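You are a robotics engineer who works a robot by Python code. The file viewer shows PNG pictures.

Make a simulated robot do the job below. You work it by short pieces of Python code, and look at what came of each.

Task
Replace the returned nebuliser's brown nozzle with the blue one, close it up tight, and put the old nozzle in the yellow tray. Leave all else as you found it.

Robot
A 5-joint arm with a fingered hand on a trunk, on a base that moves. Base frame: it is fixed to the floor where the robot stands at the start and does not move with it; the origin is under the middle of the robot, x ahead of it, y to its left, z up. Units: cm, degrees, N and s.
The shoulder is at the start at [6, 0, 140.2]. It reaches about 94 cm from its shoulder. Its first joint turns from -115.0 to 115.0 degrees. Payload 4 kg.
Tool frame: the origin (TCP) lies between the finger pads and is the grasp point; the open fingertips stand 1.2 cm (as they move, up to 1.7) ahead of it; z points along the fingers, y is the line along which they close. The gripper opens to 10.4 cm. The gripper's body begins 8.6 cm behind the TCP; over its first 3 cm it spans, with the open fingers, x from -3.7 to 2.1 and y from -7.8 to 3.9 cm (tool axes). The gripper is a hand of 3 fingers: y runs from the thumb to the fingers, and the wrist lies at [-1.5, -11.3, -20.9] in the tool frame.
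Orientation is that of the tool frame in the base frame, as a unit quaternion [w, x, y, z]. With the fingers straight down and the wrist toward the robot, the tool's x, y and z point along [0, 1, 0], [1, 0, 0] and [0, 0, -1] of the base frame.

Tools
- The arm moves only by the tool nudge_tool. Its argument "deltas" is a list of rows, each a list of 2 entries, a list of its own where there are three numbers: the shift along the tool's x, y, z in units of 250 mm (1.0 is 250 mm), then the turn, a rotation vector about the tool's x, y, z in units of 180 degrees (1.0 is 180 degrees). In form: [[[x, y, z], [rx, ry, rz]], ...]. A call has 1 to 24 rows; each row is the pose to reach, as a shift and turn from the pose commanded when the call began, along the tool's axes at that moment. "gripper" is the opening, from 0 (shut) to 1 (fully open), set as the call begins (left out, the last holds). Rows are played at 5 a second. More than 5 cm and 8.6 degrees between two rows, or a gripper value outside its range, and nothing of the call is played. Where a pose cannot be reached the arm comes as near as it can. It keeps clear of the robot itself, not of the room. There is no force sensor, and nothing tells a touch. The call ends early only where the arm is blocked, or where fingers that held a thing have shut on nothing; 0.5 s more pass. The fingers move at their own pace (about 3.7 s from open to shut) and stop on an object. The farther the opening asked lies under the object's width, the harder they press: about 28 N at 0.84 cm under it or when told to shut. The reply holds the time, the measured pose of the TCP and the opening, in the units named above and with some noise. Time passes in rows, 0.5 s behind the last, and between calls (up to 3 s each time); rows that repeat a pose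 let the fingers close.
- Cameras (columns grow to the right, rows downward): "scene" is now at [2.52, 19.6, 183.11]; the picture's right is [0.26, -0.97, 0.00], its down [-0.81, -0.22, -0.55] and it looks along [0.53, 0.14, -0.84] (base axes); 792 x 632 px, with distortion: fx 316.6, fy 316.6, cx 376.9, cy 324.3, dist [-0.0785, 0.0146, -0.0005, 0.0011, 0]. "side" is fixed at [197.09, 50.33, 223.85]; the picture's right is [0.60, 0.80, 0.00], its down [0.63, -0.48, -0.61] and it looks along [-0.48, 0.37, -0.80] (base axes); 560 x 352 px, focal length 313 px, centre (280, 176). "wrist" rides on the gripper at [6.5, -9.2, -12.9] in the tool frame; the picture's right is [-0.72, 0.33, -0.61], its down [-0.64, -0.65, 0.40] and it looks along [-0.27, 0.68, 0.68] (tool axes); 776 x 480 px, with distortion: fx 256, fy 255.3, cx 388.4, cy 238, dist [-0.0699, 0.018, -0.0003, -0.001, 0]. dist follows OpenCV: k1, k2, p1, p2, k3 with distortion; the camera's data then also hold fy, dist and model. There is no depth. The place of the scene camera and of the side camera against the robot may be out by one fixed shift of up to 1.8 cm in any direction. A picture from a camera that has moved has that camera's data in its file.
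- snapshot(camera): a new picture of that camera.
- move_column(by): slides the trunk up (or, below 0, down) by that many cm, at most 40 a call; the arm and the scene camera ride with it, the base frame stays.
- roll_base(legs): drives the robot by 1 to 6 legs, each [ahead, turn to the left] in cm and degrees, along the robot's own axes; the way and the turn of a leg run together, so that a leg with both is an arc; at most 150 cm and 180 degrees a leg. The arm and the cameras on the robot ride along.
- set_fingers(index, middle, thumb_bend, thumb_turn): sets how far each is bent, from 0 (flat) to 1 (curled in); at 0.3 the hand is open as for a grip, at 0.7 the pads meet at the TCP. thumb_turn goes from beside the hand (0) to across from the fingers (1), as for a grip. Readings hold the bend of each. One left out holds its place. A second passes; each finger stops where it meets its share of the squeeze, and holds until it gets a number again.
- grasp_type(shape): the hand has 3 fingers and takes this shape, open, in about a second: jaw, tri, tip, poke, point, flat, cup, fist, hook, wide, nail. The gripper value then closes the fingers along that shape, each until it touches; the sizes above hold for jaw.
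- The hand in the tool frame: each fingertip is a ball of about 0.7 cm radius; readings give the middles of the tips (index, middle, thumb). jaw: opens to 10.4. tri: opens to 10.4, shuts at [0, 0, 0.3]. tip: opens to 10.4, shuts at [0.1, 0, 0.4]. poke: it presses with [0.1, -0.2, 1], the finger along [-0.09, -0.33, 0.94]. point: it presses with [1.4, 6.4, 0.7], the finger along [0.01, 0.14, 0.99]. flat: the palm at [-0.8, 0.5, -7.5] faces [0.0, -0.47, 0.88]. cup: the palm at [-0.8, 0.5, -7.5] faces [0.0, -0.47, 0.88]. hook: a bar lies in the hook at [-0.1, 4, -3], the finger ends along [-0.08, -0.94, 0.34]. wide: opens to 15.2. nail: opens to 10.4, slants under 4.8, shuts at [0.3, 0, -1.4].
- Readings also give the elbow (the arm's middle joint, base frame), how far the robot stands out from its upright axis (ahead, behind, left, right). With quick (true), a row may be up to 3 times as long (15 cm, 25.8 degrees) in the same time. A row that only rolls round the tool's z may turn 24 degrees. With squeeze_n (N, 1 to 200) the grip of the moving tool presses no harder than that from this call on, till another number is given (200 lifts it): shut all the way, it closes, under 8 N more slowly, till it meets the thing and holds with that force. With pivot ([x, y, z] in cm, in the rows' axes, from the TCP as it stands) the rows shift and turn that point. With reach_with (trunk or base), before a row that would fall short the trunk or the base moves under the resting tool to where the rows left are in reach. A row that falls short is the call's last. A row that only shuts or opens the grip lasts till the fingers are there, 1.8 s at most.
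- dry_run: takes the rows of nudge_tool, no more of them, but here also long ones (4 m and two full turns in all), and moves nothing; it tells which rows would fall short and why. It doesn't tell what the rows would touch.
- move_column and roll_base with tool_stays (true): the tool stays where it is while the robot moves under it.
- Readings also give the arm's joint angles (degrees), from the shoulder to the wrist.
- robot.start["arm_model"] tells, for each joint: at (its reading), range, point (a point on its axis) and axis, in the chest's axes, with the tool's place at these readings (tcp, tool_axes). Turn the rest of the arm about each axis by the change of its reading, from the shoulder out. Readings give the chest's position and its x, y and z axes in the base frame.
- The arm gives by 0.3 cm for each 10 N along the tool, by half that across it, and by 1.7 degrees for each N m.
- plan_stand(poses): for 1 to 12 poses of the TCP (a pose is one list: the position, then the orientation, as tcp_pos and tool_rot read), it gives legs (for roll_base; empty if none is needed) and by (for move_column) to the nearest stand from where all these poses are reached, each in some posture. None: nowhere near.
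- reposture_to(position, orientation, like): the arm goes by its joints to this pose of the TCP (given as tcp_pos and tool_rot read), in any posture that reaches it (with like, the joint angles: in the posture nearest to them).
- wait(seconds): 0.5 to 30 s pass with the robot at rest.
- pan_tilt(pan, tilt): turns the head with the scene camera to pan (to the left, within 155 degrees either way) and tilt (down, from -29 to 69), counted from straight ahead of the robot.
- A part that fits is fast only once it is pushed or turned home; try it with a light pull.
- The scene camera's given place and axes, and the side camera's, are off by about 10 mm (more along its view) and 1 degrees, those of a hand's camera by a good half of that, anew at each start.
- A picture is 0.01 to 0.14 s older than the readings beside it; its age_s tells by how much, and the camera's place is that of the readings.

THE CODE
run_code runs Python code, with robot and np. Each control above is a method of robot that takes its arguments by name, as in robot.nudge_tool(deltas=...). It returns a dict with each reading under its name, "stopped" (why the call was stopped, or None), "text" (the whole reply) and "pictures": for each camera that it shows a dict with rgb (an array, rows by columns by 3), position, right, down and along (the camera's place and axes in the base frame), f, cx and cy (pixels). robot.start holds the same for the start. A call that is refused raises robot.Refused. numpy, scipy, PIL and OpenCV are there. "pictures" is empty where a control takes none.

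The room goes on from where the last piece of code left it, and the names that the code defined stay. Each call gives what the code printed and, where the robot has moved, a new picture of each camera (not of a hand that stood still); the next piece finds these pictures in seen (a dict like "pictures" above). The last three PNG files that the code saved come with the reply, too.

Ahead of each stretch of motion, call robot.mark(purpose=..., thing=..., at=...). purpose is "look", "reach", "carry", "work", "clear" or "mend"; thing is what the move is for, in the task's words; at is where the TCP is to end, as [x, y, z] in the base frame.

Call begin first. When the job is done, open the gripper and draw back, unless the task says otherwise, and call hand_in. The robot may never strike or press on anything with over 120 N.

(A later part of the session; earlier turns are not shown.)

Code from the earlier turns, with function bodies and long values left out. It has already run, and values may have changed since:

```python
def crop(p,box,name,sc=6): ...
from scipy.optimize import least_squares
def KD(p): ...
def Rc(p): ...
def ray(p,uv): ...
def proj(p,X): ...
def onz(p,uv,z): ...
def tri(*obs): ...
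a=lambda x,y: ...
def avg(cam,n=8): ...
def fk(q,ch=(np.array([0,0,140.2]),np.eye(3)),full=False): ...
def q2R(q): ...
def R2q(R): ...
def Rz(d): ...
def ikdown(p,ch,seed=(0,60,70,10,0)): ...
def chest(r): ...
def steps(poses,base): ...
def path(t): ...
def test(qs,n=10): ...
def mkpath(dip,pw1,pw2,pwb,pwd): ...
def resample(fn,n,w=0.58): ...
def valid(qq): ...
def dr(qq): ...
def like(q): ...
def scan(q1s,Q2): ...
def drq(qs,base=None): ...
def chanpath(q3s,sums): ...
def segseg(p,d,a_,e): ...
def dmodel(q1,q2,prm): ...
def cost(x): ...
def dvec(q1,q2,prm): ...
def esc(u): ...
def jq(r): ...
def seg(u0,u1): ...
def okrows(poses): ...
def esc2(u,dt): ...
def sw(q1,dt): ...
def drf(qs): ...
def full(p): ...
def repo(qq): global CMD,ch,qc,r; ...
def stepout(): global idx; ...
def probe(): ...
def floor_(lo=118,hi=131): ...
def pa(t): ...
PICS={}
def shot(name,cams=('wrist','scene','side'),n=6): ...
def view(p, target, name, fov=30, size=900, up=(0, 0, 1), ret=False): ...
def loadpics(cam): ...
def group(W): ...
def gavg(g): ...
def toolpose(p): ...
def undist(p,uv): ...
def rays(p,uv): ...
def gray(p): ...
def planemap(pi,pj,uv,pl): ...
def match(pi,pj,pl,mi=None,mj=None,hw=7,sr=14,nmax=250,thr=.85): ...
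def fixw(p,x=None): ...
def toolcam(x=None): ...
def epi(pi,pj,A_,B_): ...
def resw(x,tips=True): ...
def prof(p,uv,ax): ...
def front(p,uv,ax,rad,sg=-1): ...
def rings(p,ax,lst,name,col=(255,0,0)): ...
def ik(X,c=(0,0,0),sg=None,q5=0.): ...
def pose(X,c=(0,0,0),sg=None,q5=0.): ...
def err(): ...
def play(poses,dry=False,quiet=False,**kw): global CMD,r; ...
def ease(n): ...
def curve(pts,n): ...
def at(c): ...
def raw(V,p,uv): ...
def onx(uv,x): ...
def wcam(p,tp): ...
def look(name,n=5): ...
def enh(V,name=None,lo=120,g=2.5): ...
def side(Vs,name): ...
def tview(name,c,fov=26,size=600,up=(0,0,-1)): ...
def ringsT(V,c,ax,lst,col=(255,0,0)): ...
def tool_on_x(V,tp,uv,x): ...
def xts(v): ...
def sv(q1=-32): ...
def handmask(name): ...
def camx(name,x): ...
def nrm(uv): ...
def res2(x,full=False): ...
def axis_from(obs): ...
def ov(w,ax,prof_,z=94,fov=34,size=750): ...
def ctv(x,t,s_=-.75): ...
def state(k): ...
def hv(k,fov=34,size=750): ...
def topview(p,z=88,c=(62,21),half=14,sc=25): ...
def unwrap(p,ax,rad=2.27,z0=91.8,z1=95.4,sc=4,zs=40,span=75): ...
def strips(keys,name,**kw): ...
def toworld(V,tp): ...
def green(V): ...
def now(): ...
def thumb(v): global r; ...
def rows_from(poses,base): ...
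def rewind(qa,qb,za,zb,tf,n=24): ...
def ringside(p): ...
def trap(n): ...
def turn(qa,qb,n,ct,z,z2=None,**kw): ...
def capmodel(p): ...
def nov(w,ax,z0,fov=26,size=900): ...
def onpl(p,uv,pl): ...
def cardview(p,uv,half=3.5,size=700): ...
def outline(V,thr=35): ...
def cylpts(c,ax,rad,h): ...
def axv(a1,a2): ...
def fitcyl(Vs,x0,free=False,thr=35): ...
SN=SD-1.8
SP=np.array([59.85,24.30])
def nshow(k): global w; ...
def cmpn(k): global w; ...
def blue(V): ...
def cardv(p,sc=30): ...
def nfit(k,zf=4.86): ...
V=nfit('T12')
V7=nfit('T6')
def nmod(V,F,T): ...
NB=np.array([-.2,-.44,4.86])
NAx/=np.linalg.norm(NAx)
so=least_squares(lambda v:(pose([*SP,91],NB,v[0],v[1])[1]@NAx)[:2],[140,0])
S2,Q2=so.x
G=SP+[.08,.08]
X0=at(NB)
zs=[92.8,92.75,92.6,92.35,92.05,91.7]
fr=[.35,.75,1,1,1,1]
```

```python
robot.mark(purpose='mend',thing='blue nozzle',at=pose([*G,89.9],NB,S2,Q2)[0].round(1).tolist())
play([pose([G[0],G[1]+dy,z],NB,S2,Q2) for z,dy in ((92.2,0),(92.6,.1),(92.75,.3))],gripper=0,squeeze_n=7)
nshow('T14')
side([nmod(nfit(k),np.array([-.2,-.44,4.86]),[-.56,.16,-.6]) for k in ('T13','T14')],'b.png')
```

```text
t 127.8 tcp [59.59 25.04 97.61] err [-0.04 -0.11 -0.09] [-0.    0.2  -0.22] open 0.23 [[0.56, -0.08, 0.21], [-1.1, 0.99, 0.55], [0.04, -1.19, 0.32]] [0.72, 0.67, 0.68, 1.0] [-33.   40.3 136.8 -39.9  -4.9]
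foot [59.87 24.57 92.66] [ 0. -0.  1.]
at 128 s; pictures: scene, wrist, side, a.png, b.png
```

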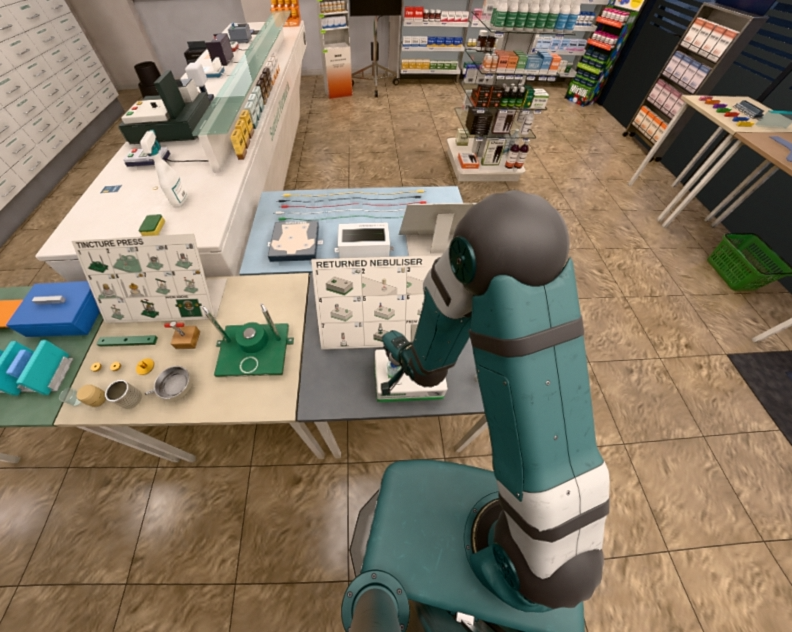

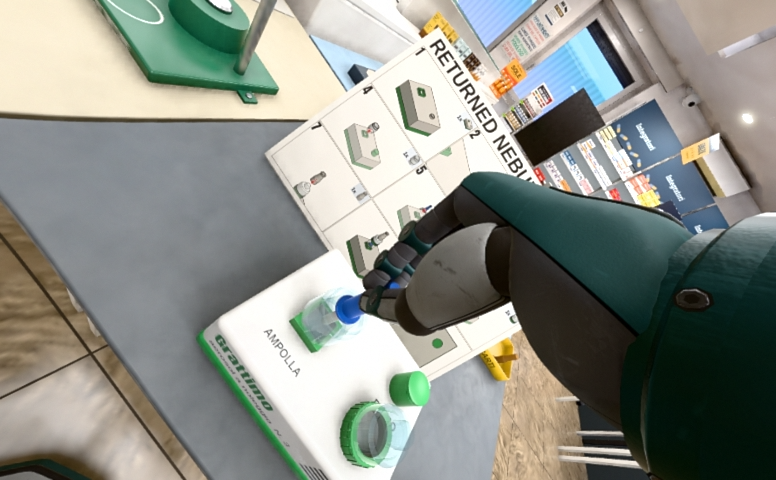

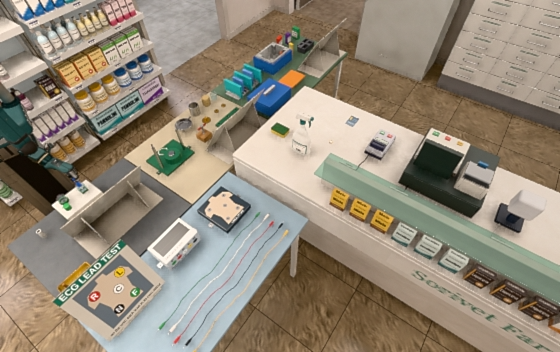

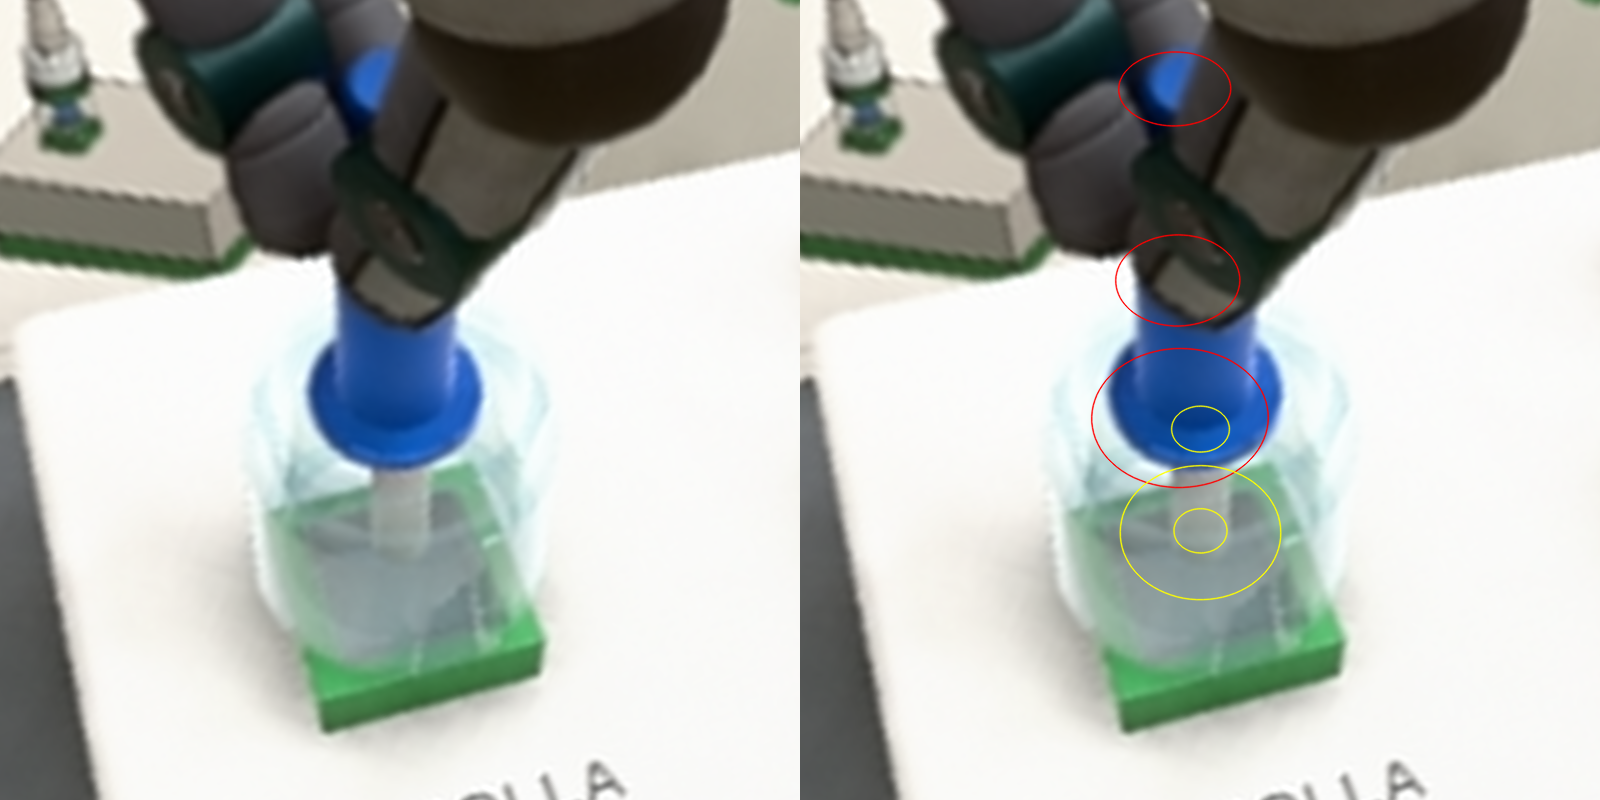

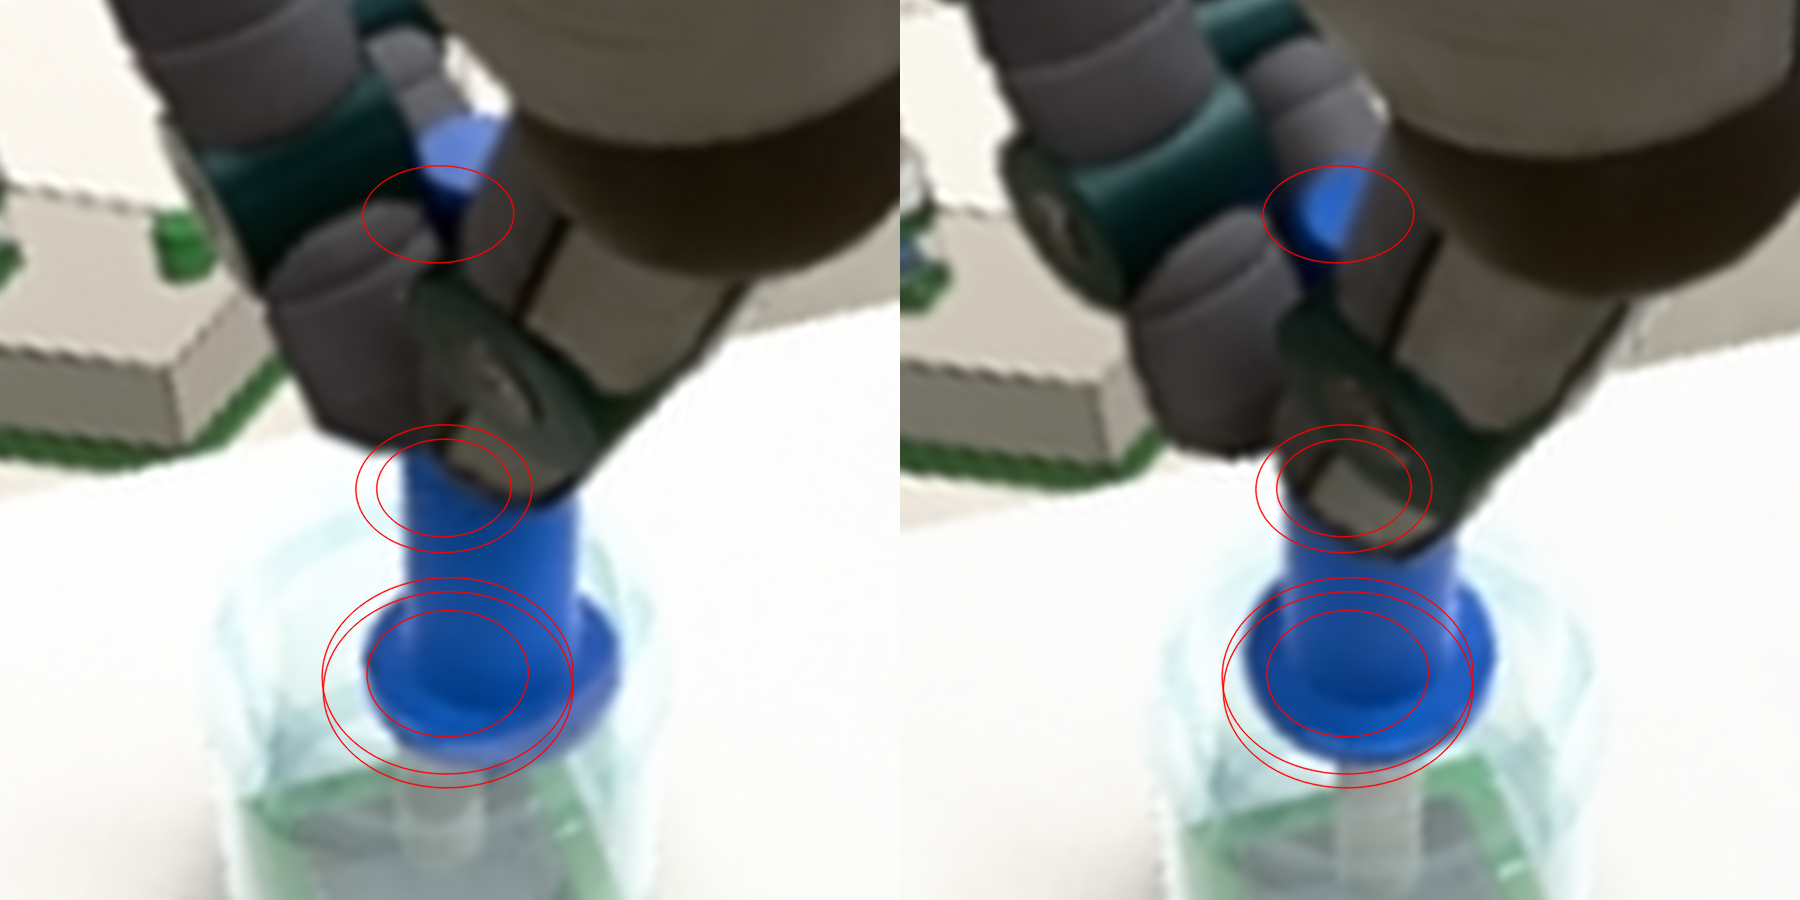

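```python
def circ(T):
    T=np.array(T)[:,:2];return np.linalg.solve(2*(T[1:]-T[0]),(T[1:]**2).sum(1)-(T[0]**2).sum())
def ringp(V,c,a,rad):
    th=np.linspace(0,2*np.pi,360);u=np.cross(a,[1,.1,0]);u/=np.linalg.norm(u);v=np.cross(a,u);return proj(V,c+rad*(np.outer(np.cos(th),u)+np.outer(np.sin(th),v)))
def nsolve(k,te,le,fc,fe,c0=None):
    V=nfit(k);c0=circ(PICS[k]['r']['fingertips']) if c0 is None else np.array(c0)
    def f(x):
        a=np.array([x[3],x[4],-1]);a/=np.linalg.norm(a);t=ringp(V,x[:3]+5.5*a,a,.55);b=ringp(V,x[:3],a,1.12);g=x[:3]+a*(.35-x[2])/a[2]
        return np.r_[(t[:,1].min()-te-5)/3,(t[:,0].min()-le+8)/6,((b[:,0].min()+b[:,0].max())/2-fc)/2,(b[:,1].max()-fe+8)/2,(g[:2]-c0)/.07]
    so=least_squares(f,[-.3,-.3,4.86,0,0],diff_step=1e-3);x=so.x;a=np.array([x[3],x[4],-1]);a/=np.linalg.norm(a);P,R=PICS[k]['w']['tp']
    print(k,'c0',c0,'foot',x[:3],'ax',a,'res',so.fun.round(1),'world foot',P+R@x[:3],'tilt',np.degrees((R@a)[:2]));return x[:3],a
nsolve('T6',177,378,455.5,779);nsolve('T12',158,368,448,797);nsolve('T13',117,420,492,772);F14,A14=nsolve('T14',165,397,470.5,768)
side([nfit('T14'),nmod(nfit('T14'),F14,F14+5.5*A14)],'a.png')
```

```text
T6 c0 [-0.42 -0.09] foot [-0.39 -0.3   4.87] ax [-0.01  0.04 -1.  ] res [ 0.  -0.2 -0.   0.  -0.4 -0.3] world foot [59.83 24.35 92.64] tilt [ 0.76 -0.11]
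T12 c0 [-0.47  0.21] foot [-0.21 -0.44  4.93] ax [-0.07  0.13 -0.99] res [ 0.  -0.6 -0.   0.  -0.9 -0.6] world foot [59.69 24.38 92.62] tilt [ 6.95 -0.09]
T13 c0 [-0.81  0.12] foot [-0.57 -0.61  4.66] ax [-0.08  0.15 -0.99] res [ 0.  -0.9 -0.1  0.  -1.5 -1. ] world foot [59.95 23.87 92.25] tilt [2.73 0.81]
T14 c0 [-0.68 -0.18] foot [-0.56 -0.31  4.83] ax [-0.01  0.04 -1.  ] res [-0.   0.5  0.  -0.   0.8  0.5] world foot [60.18 24.36 92.72] tilt [-4.32 -0.15]
at 128 s; pictures: a.png
```

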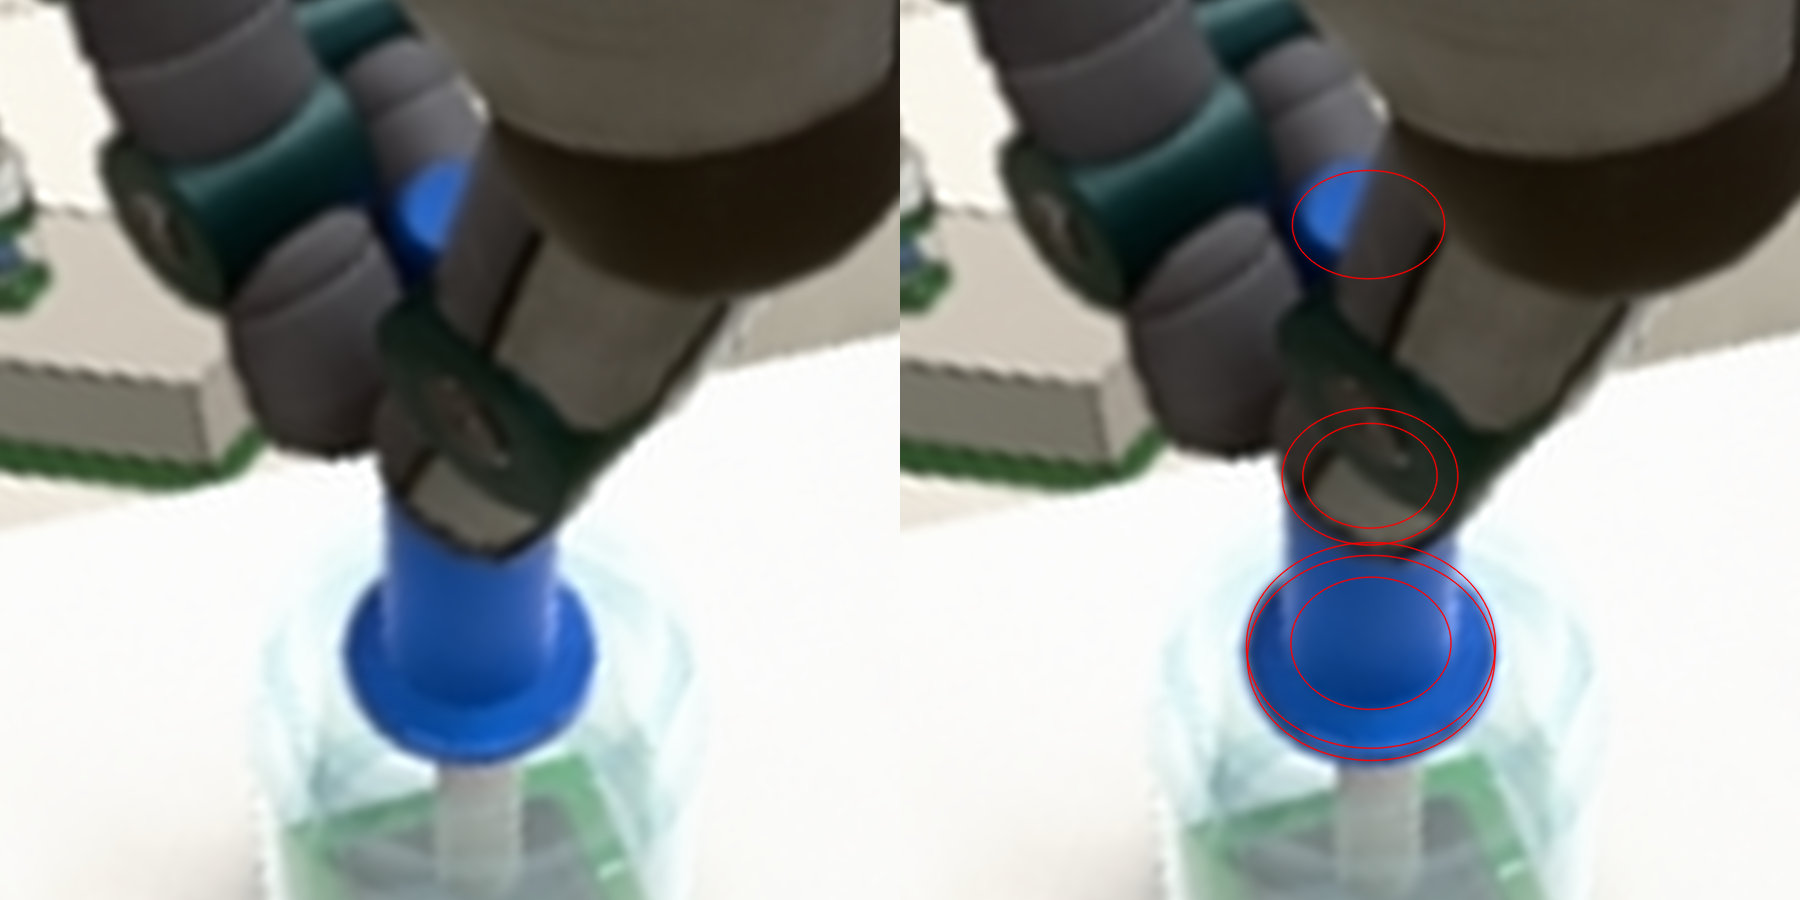

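```python
NB=F14.copy();NAx=A14.copy();G=SP+[.07,.09];X0=at(NB)
play([pose([*(X0[:2]+(G-X0[:2])*f),z],NB,S2+(SN-S2)*f,Q2*(1-f)) for z,f in ((92.85,.35),(92.85,.8),(92.7,1))])
nshow('T15')
side([nmod(nfit(k),F14,F14+5.5*A14) for k in ('T14','T15')],'b.png')
```

```text
t 128.8 tcp [59.76 24.95 97.54] err [-0.08 -0.03 -0.  ] [ 0.04 -0.18  0.11] open 0.19 [[0.56, 0.09, 0.13], [-1.1, 0.99, 0.55], [0.04, -1.19, 0.32]] [0.72, 0.67, 0.68, 1.0] [-32.5  39.2 134.9 -33.   -0.1]
foot [59.86 24.37 92.7 ] [ 0.01 -0.01  1.  ]
at 129 s; pictures: scene, wrist, side, a.png, b.png
```

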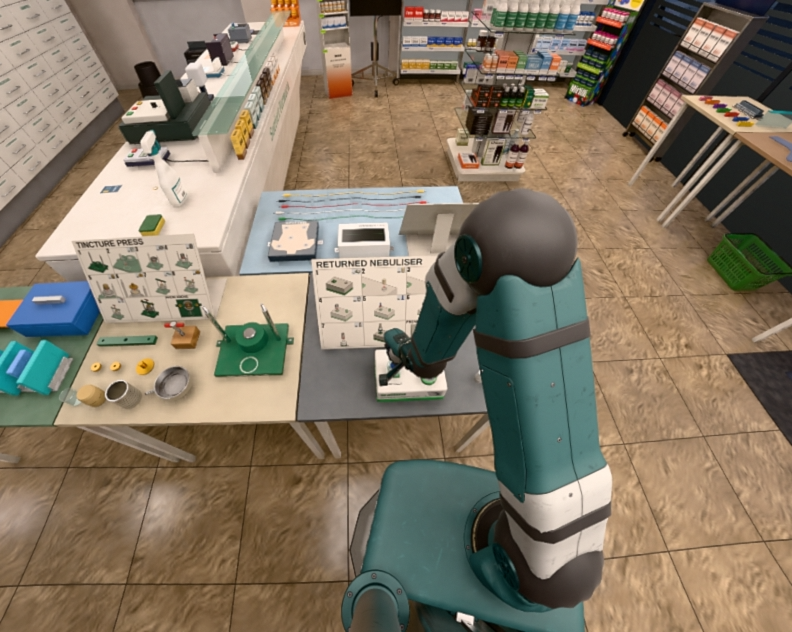

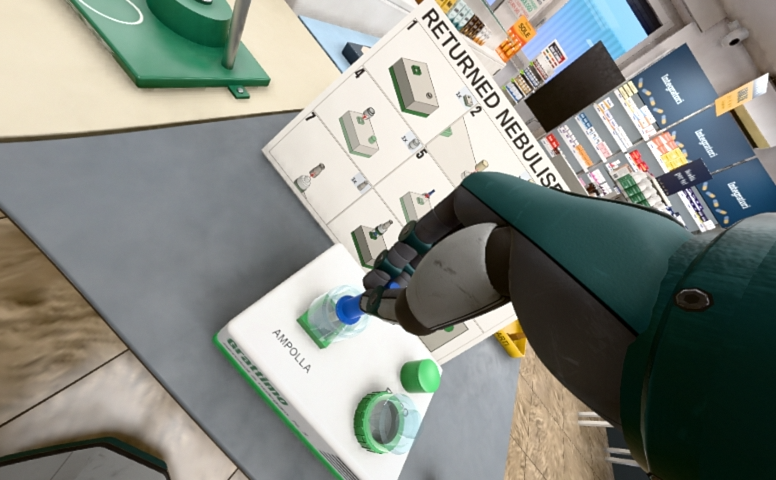

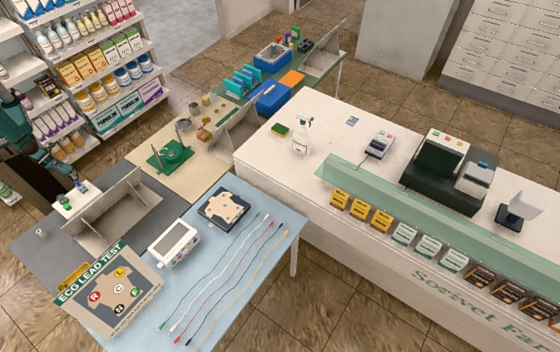

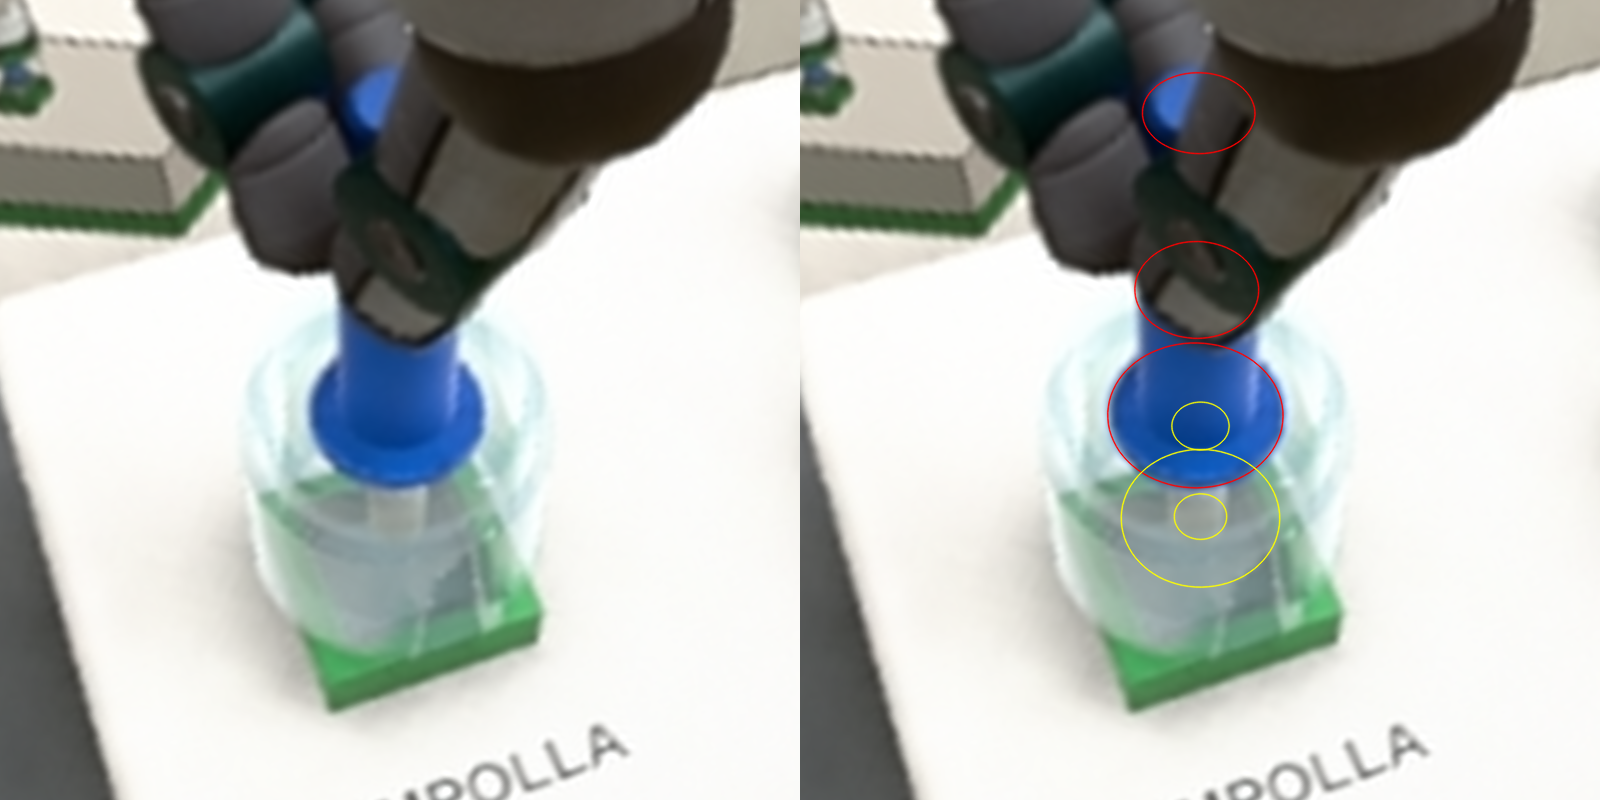

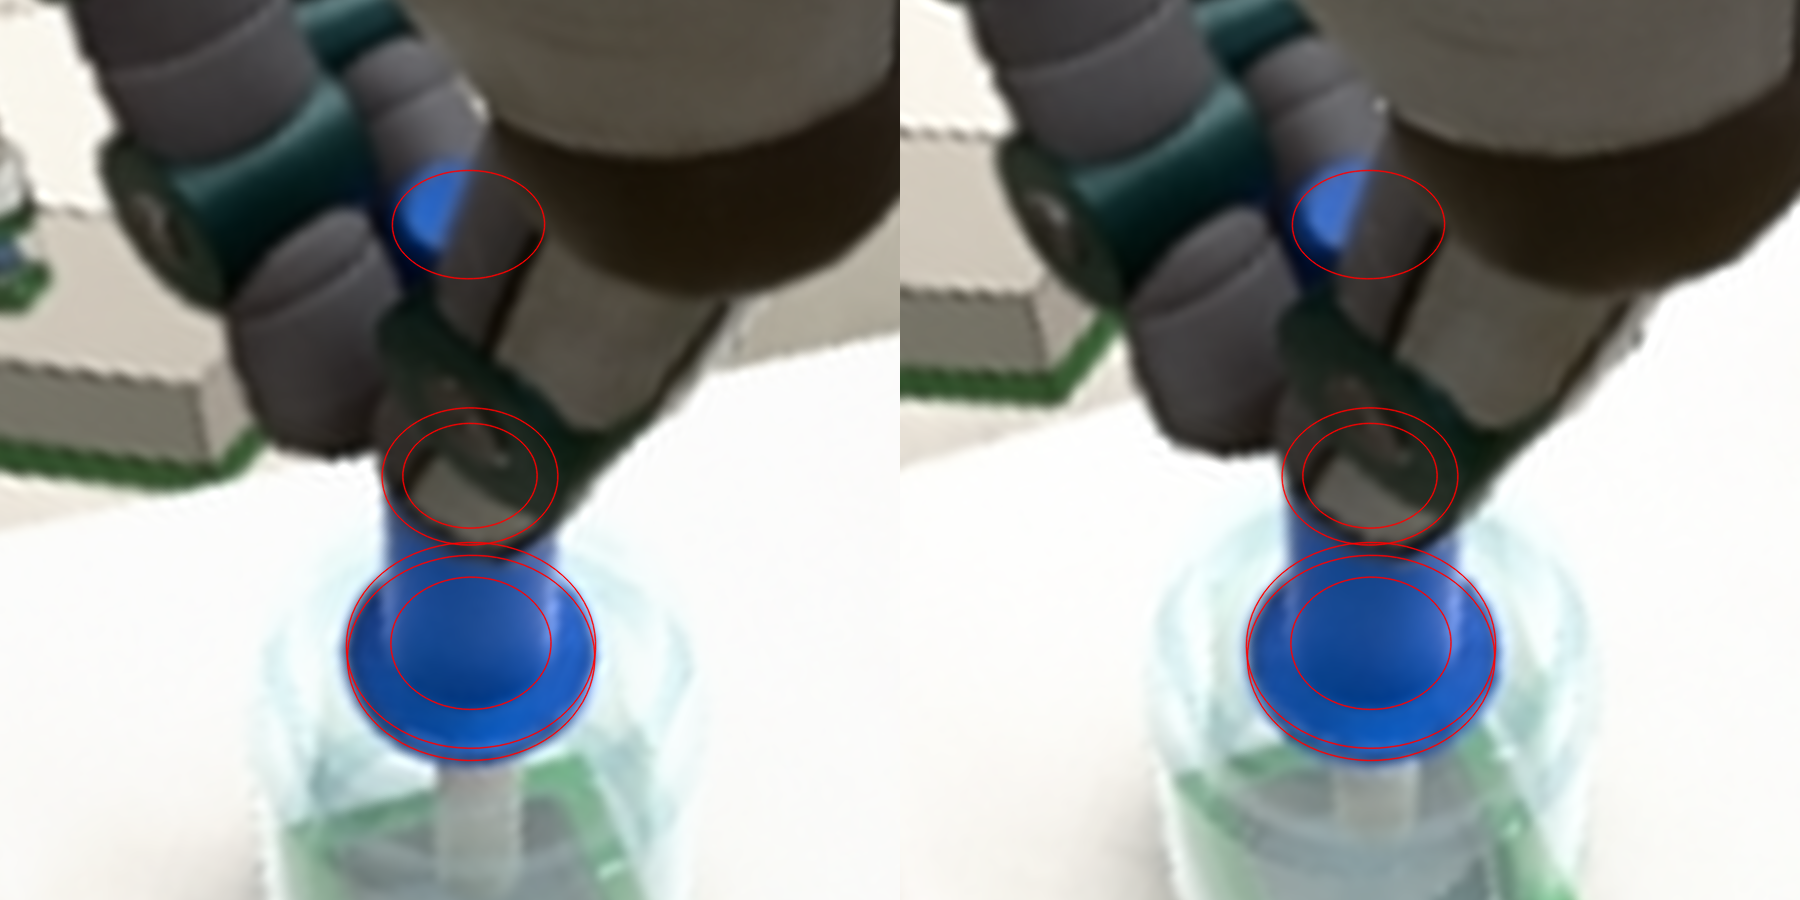

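```python
G=SP+[.03,.1]
robot.mark(purpose='work',thing='blue nozzle',at=pose([*G,89.9],NB,SN)[0].round(1).tolist())
play([pose([*G,z],NB,SN) for z in (92.5,92.25,91.95)])
nshow('T16')
```

```text
t 129.7 tcp [59.72 24.96 96.79] err [-0.09  0.03  0.08] [ 0.09 -0.14  0.09] open 0.19 [[0.56, 0.09, 0.13], [-1.1, 0.99, 0.55], [0.04, -1.19, 0.32]] [0.72, 0.67, 0.68, 1.0] [-32.6  40.5 134.5 -33.9   0. ]
foot [59.8  24.43 92.03] [ 0.01 -0.01  1.  ]
at 130 s; pictures: scene, wrist, side, a.png
```

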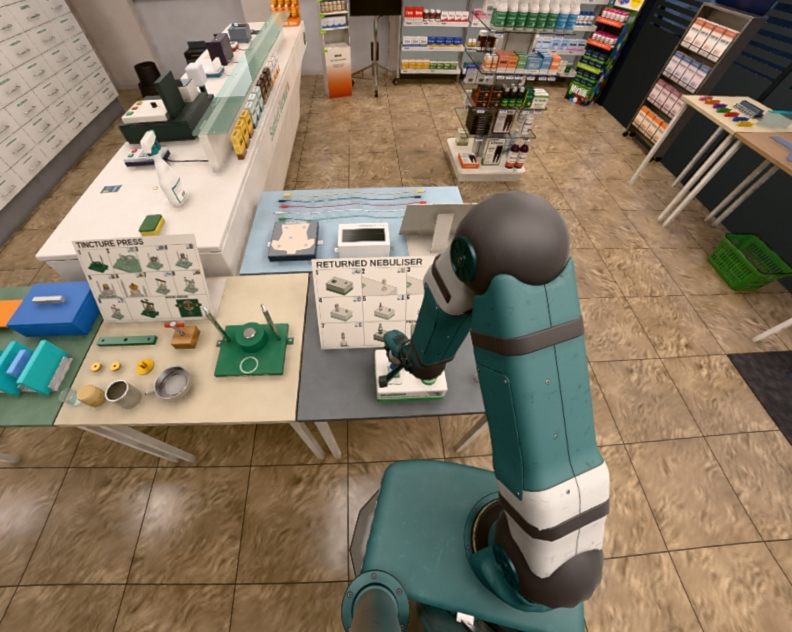

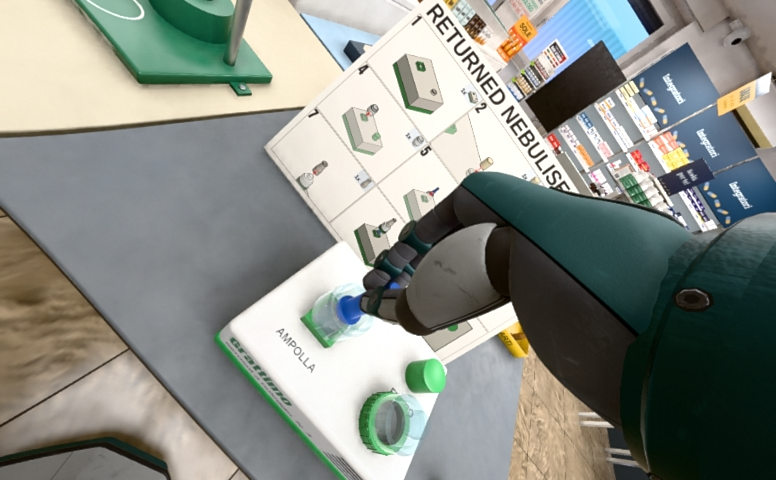

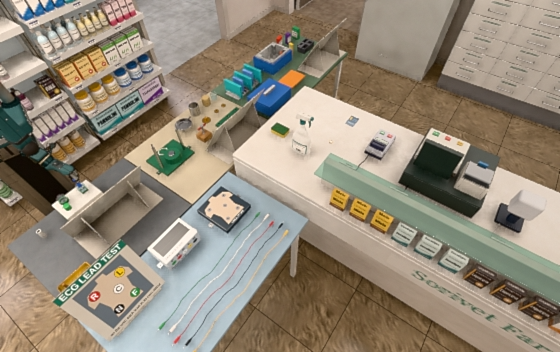

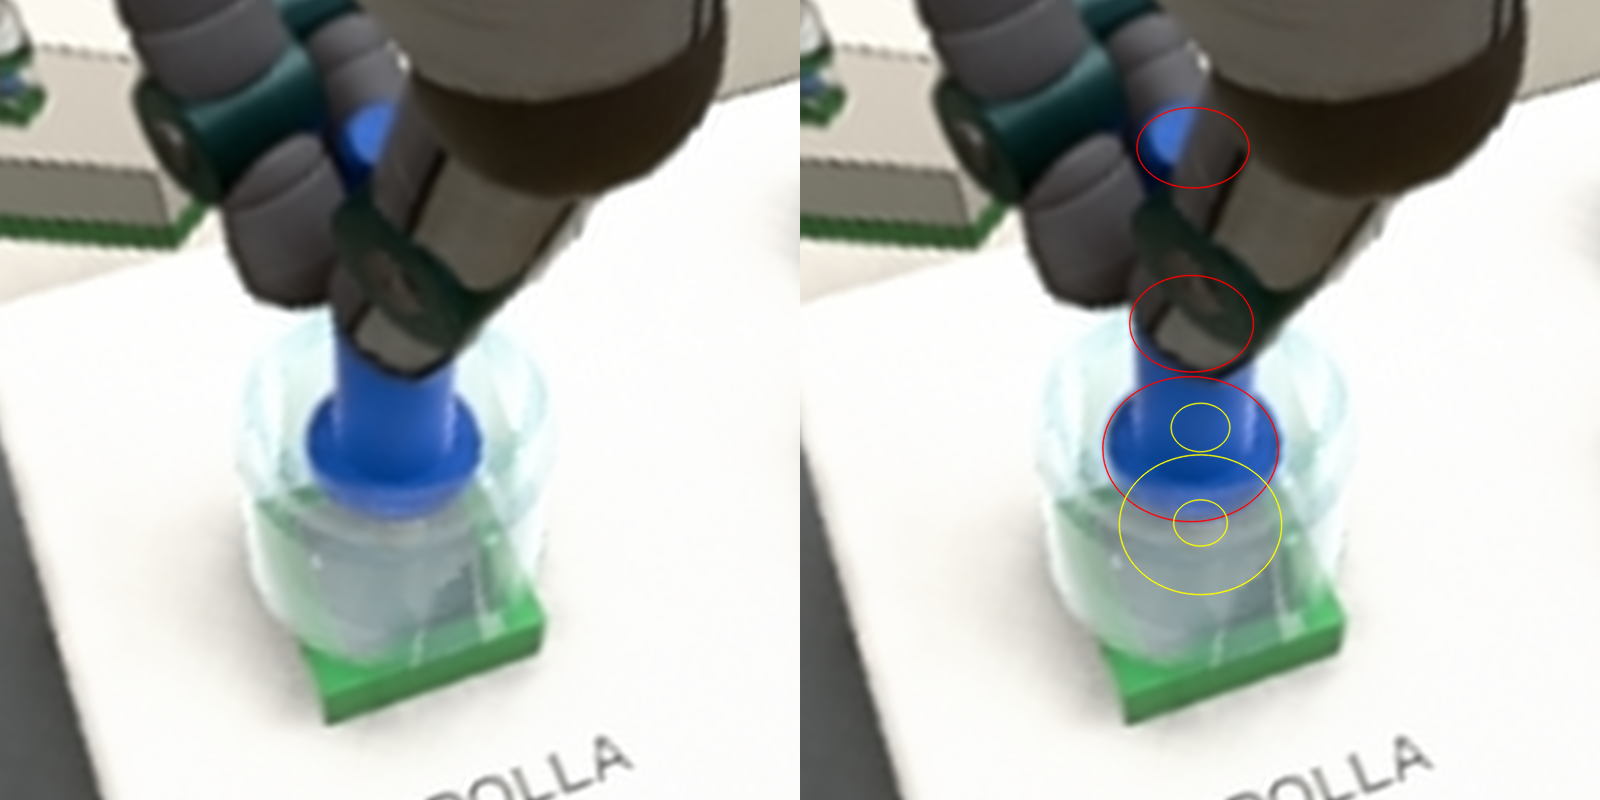

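```python
G=SP+[.0,.05]
play([pose([*G,z],NB,SN) for z in (91.5,90.9,90.4,90.05,89.8,89.62)],gripper=0,squeeze_n=9)
cmpn('T17')
side([dict(rgb=tview(k,(-.42,-.18,1.8),22,600)['rgb'][:,100:500]) for k in ('T15','T16','T17')],'c.png')
```

```text
t 131.3 tcp [59.69 24.91 94.46] err [-0.14  0.02  0.18] [ 0.04 -0.18  0.21] open 0.14 [[0.54, -0.01, 0.25], [-1.18, 0.99, 0.56], [-0.03, -1.04, 0.29]] [0.72, 0.67, 0.68, 1.0] [-32.6  44.8 133.1 -36.8  -0.1]
foot [59.72 24.37 89.8 ]
at 131 s; pictures: scene, wrist, side, b.png, a.png, c.png
```

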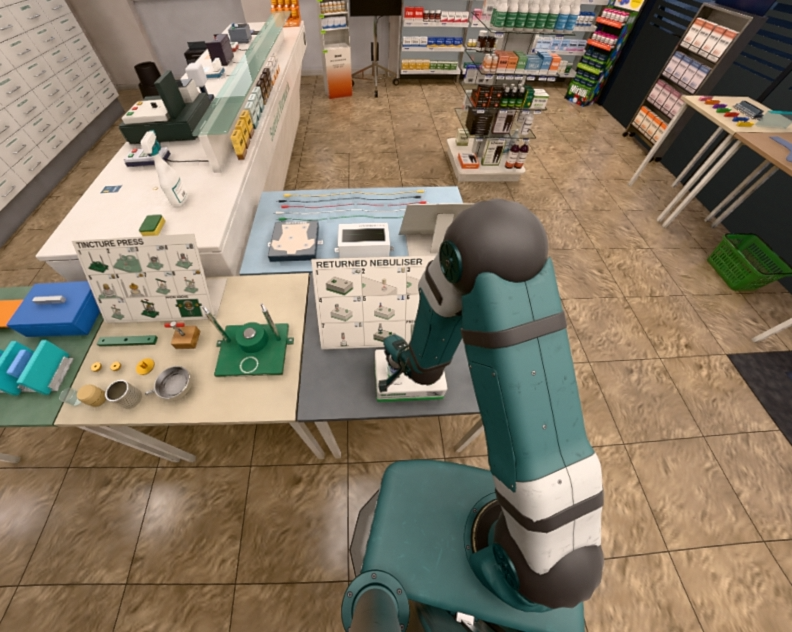

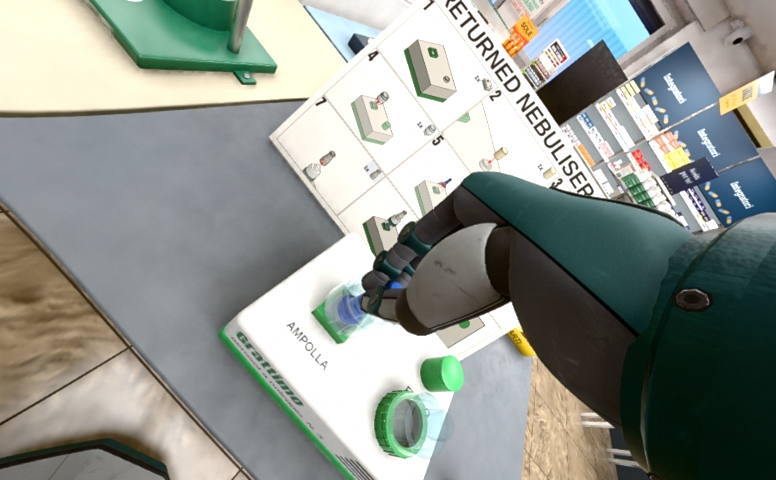

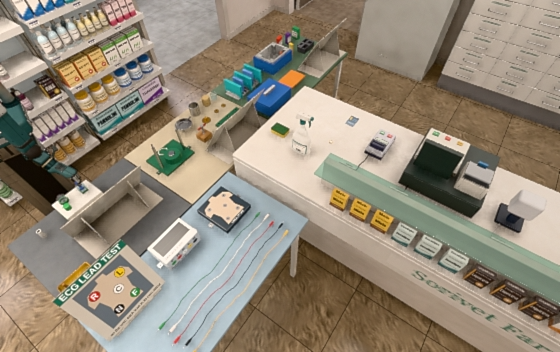

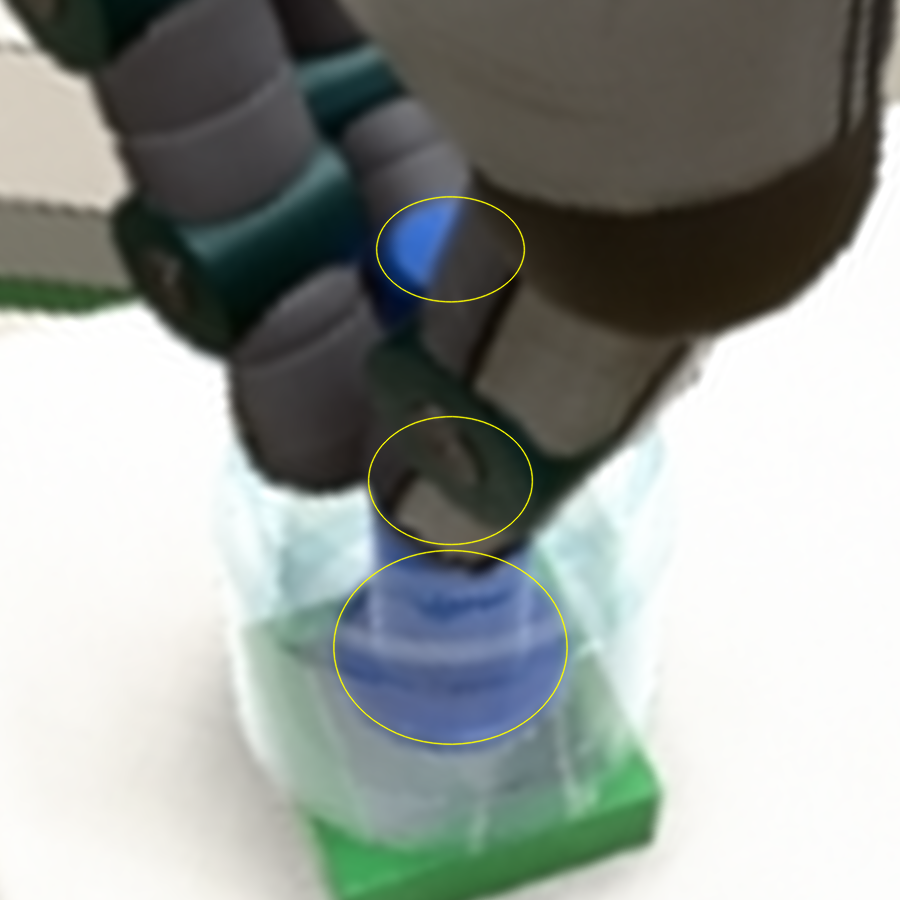

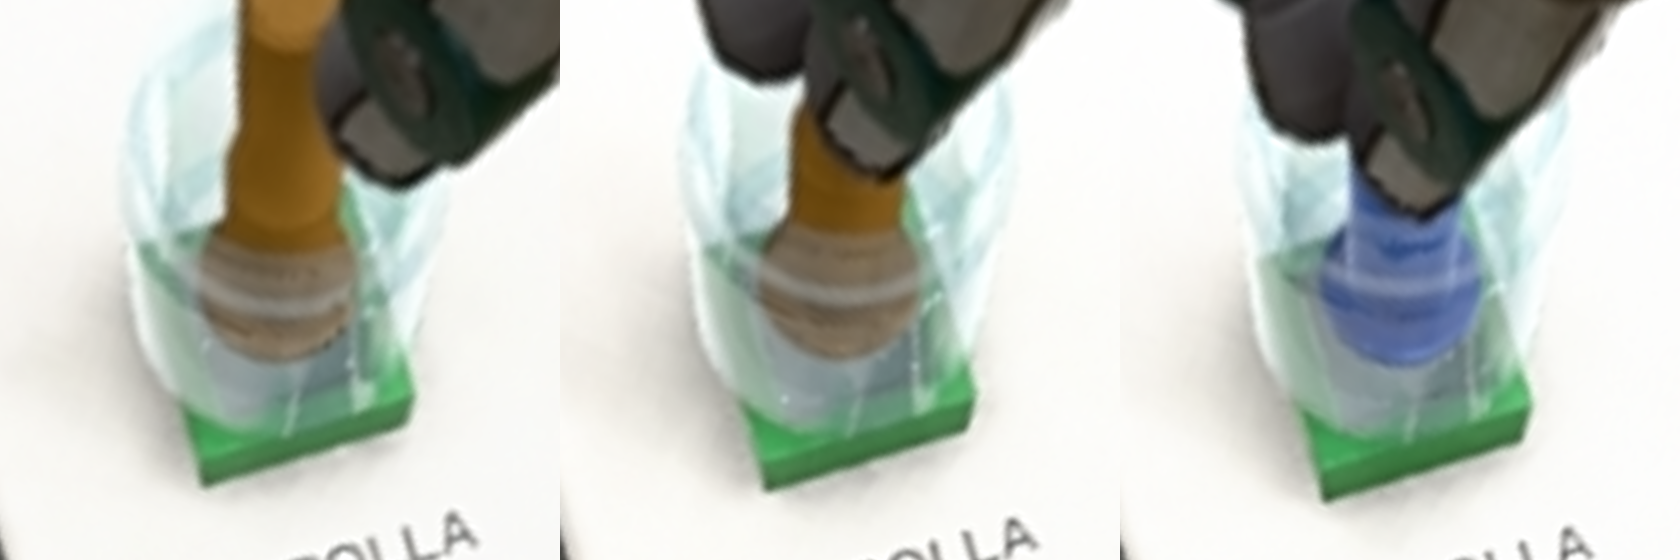

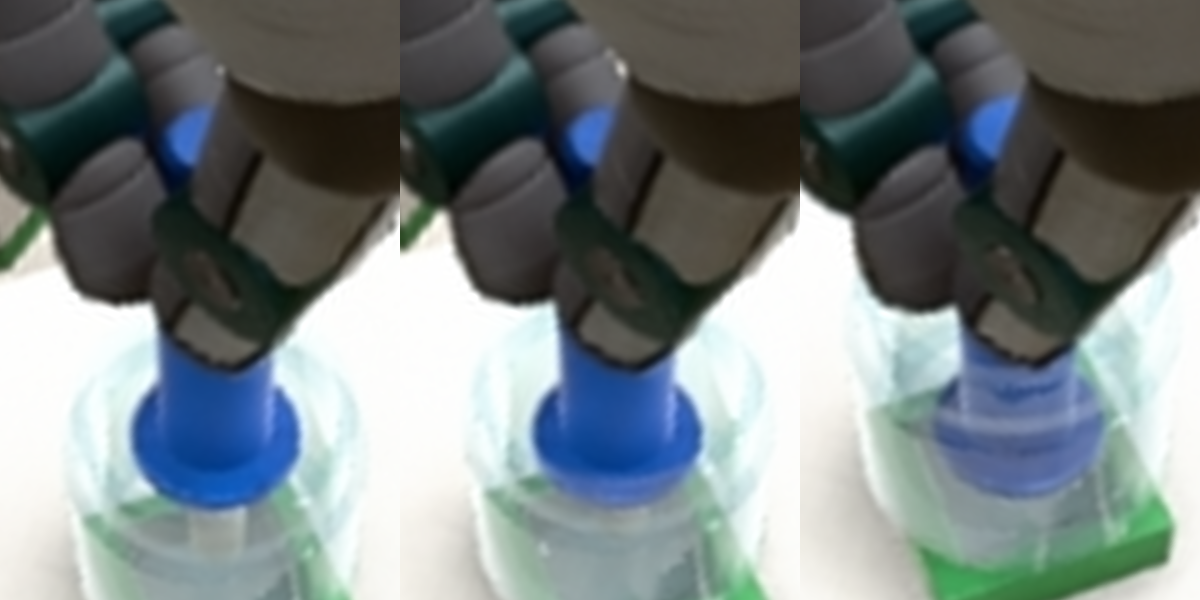

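```python
G2=SP+[.03,.07]
play([pose([*G2,z],NB,SN) for z in (89.7,89.75,89.78,89.8,89.82,89.84,89.86)],gripper=0,squeeze_n=1)
look('T18')
play([pose([*G2,z],NB,SN) for z in (90.0,90.2,90.4)])
cmpn('T19')
side([dict(rgb=tview(k,(-.42,-.18,1.8),22,600)['rgb'][:,100:500]) for k in ('T17','T18','T19')],'c.png')
```

```text
t 133.0 tcp [59.72 24.93 94.7 ] err [-0.01  0.01  0.08] [ 0.09 -0.26  0.11] open 0.03 [[0.6, 0.38, 0.41], [-1.18, 0.99, 0.56], [0.03, -1.02, 0.32]] [0.7, 0.67, 0.68, 1.0] [-32.5  44.6 133.  -36.6  -0.1]
t 134.0 tcp [59.72 24.93 95.24] err [-0.13  0.03 -0.01] [ 0.14 -0.23  0.13] open 0.0 [[0.6, 0.38, 0.41], [-1.18, 0.99, 0.56], [0.01, -1.2, 0.38]] [0.7, 0.67, 0.69, 1.0] [-32.6  43.7 133.5 -36.2   0. ]
foot [59.77 24.41 90.39]
at 134 s; pictures: scene, wrist, side, b.png, a.png, c.png
```

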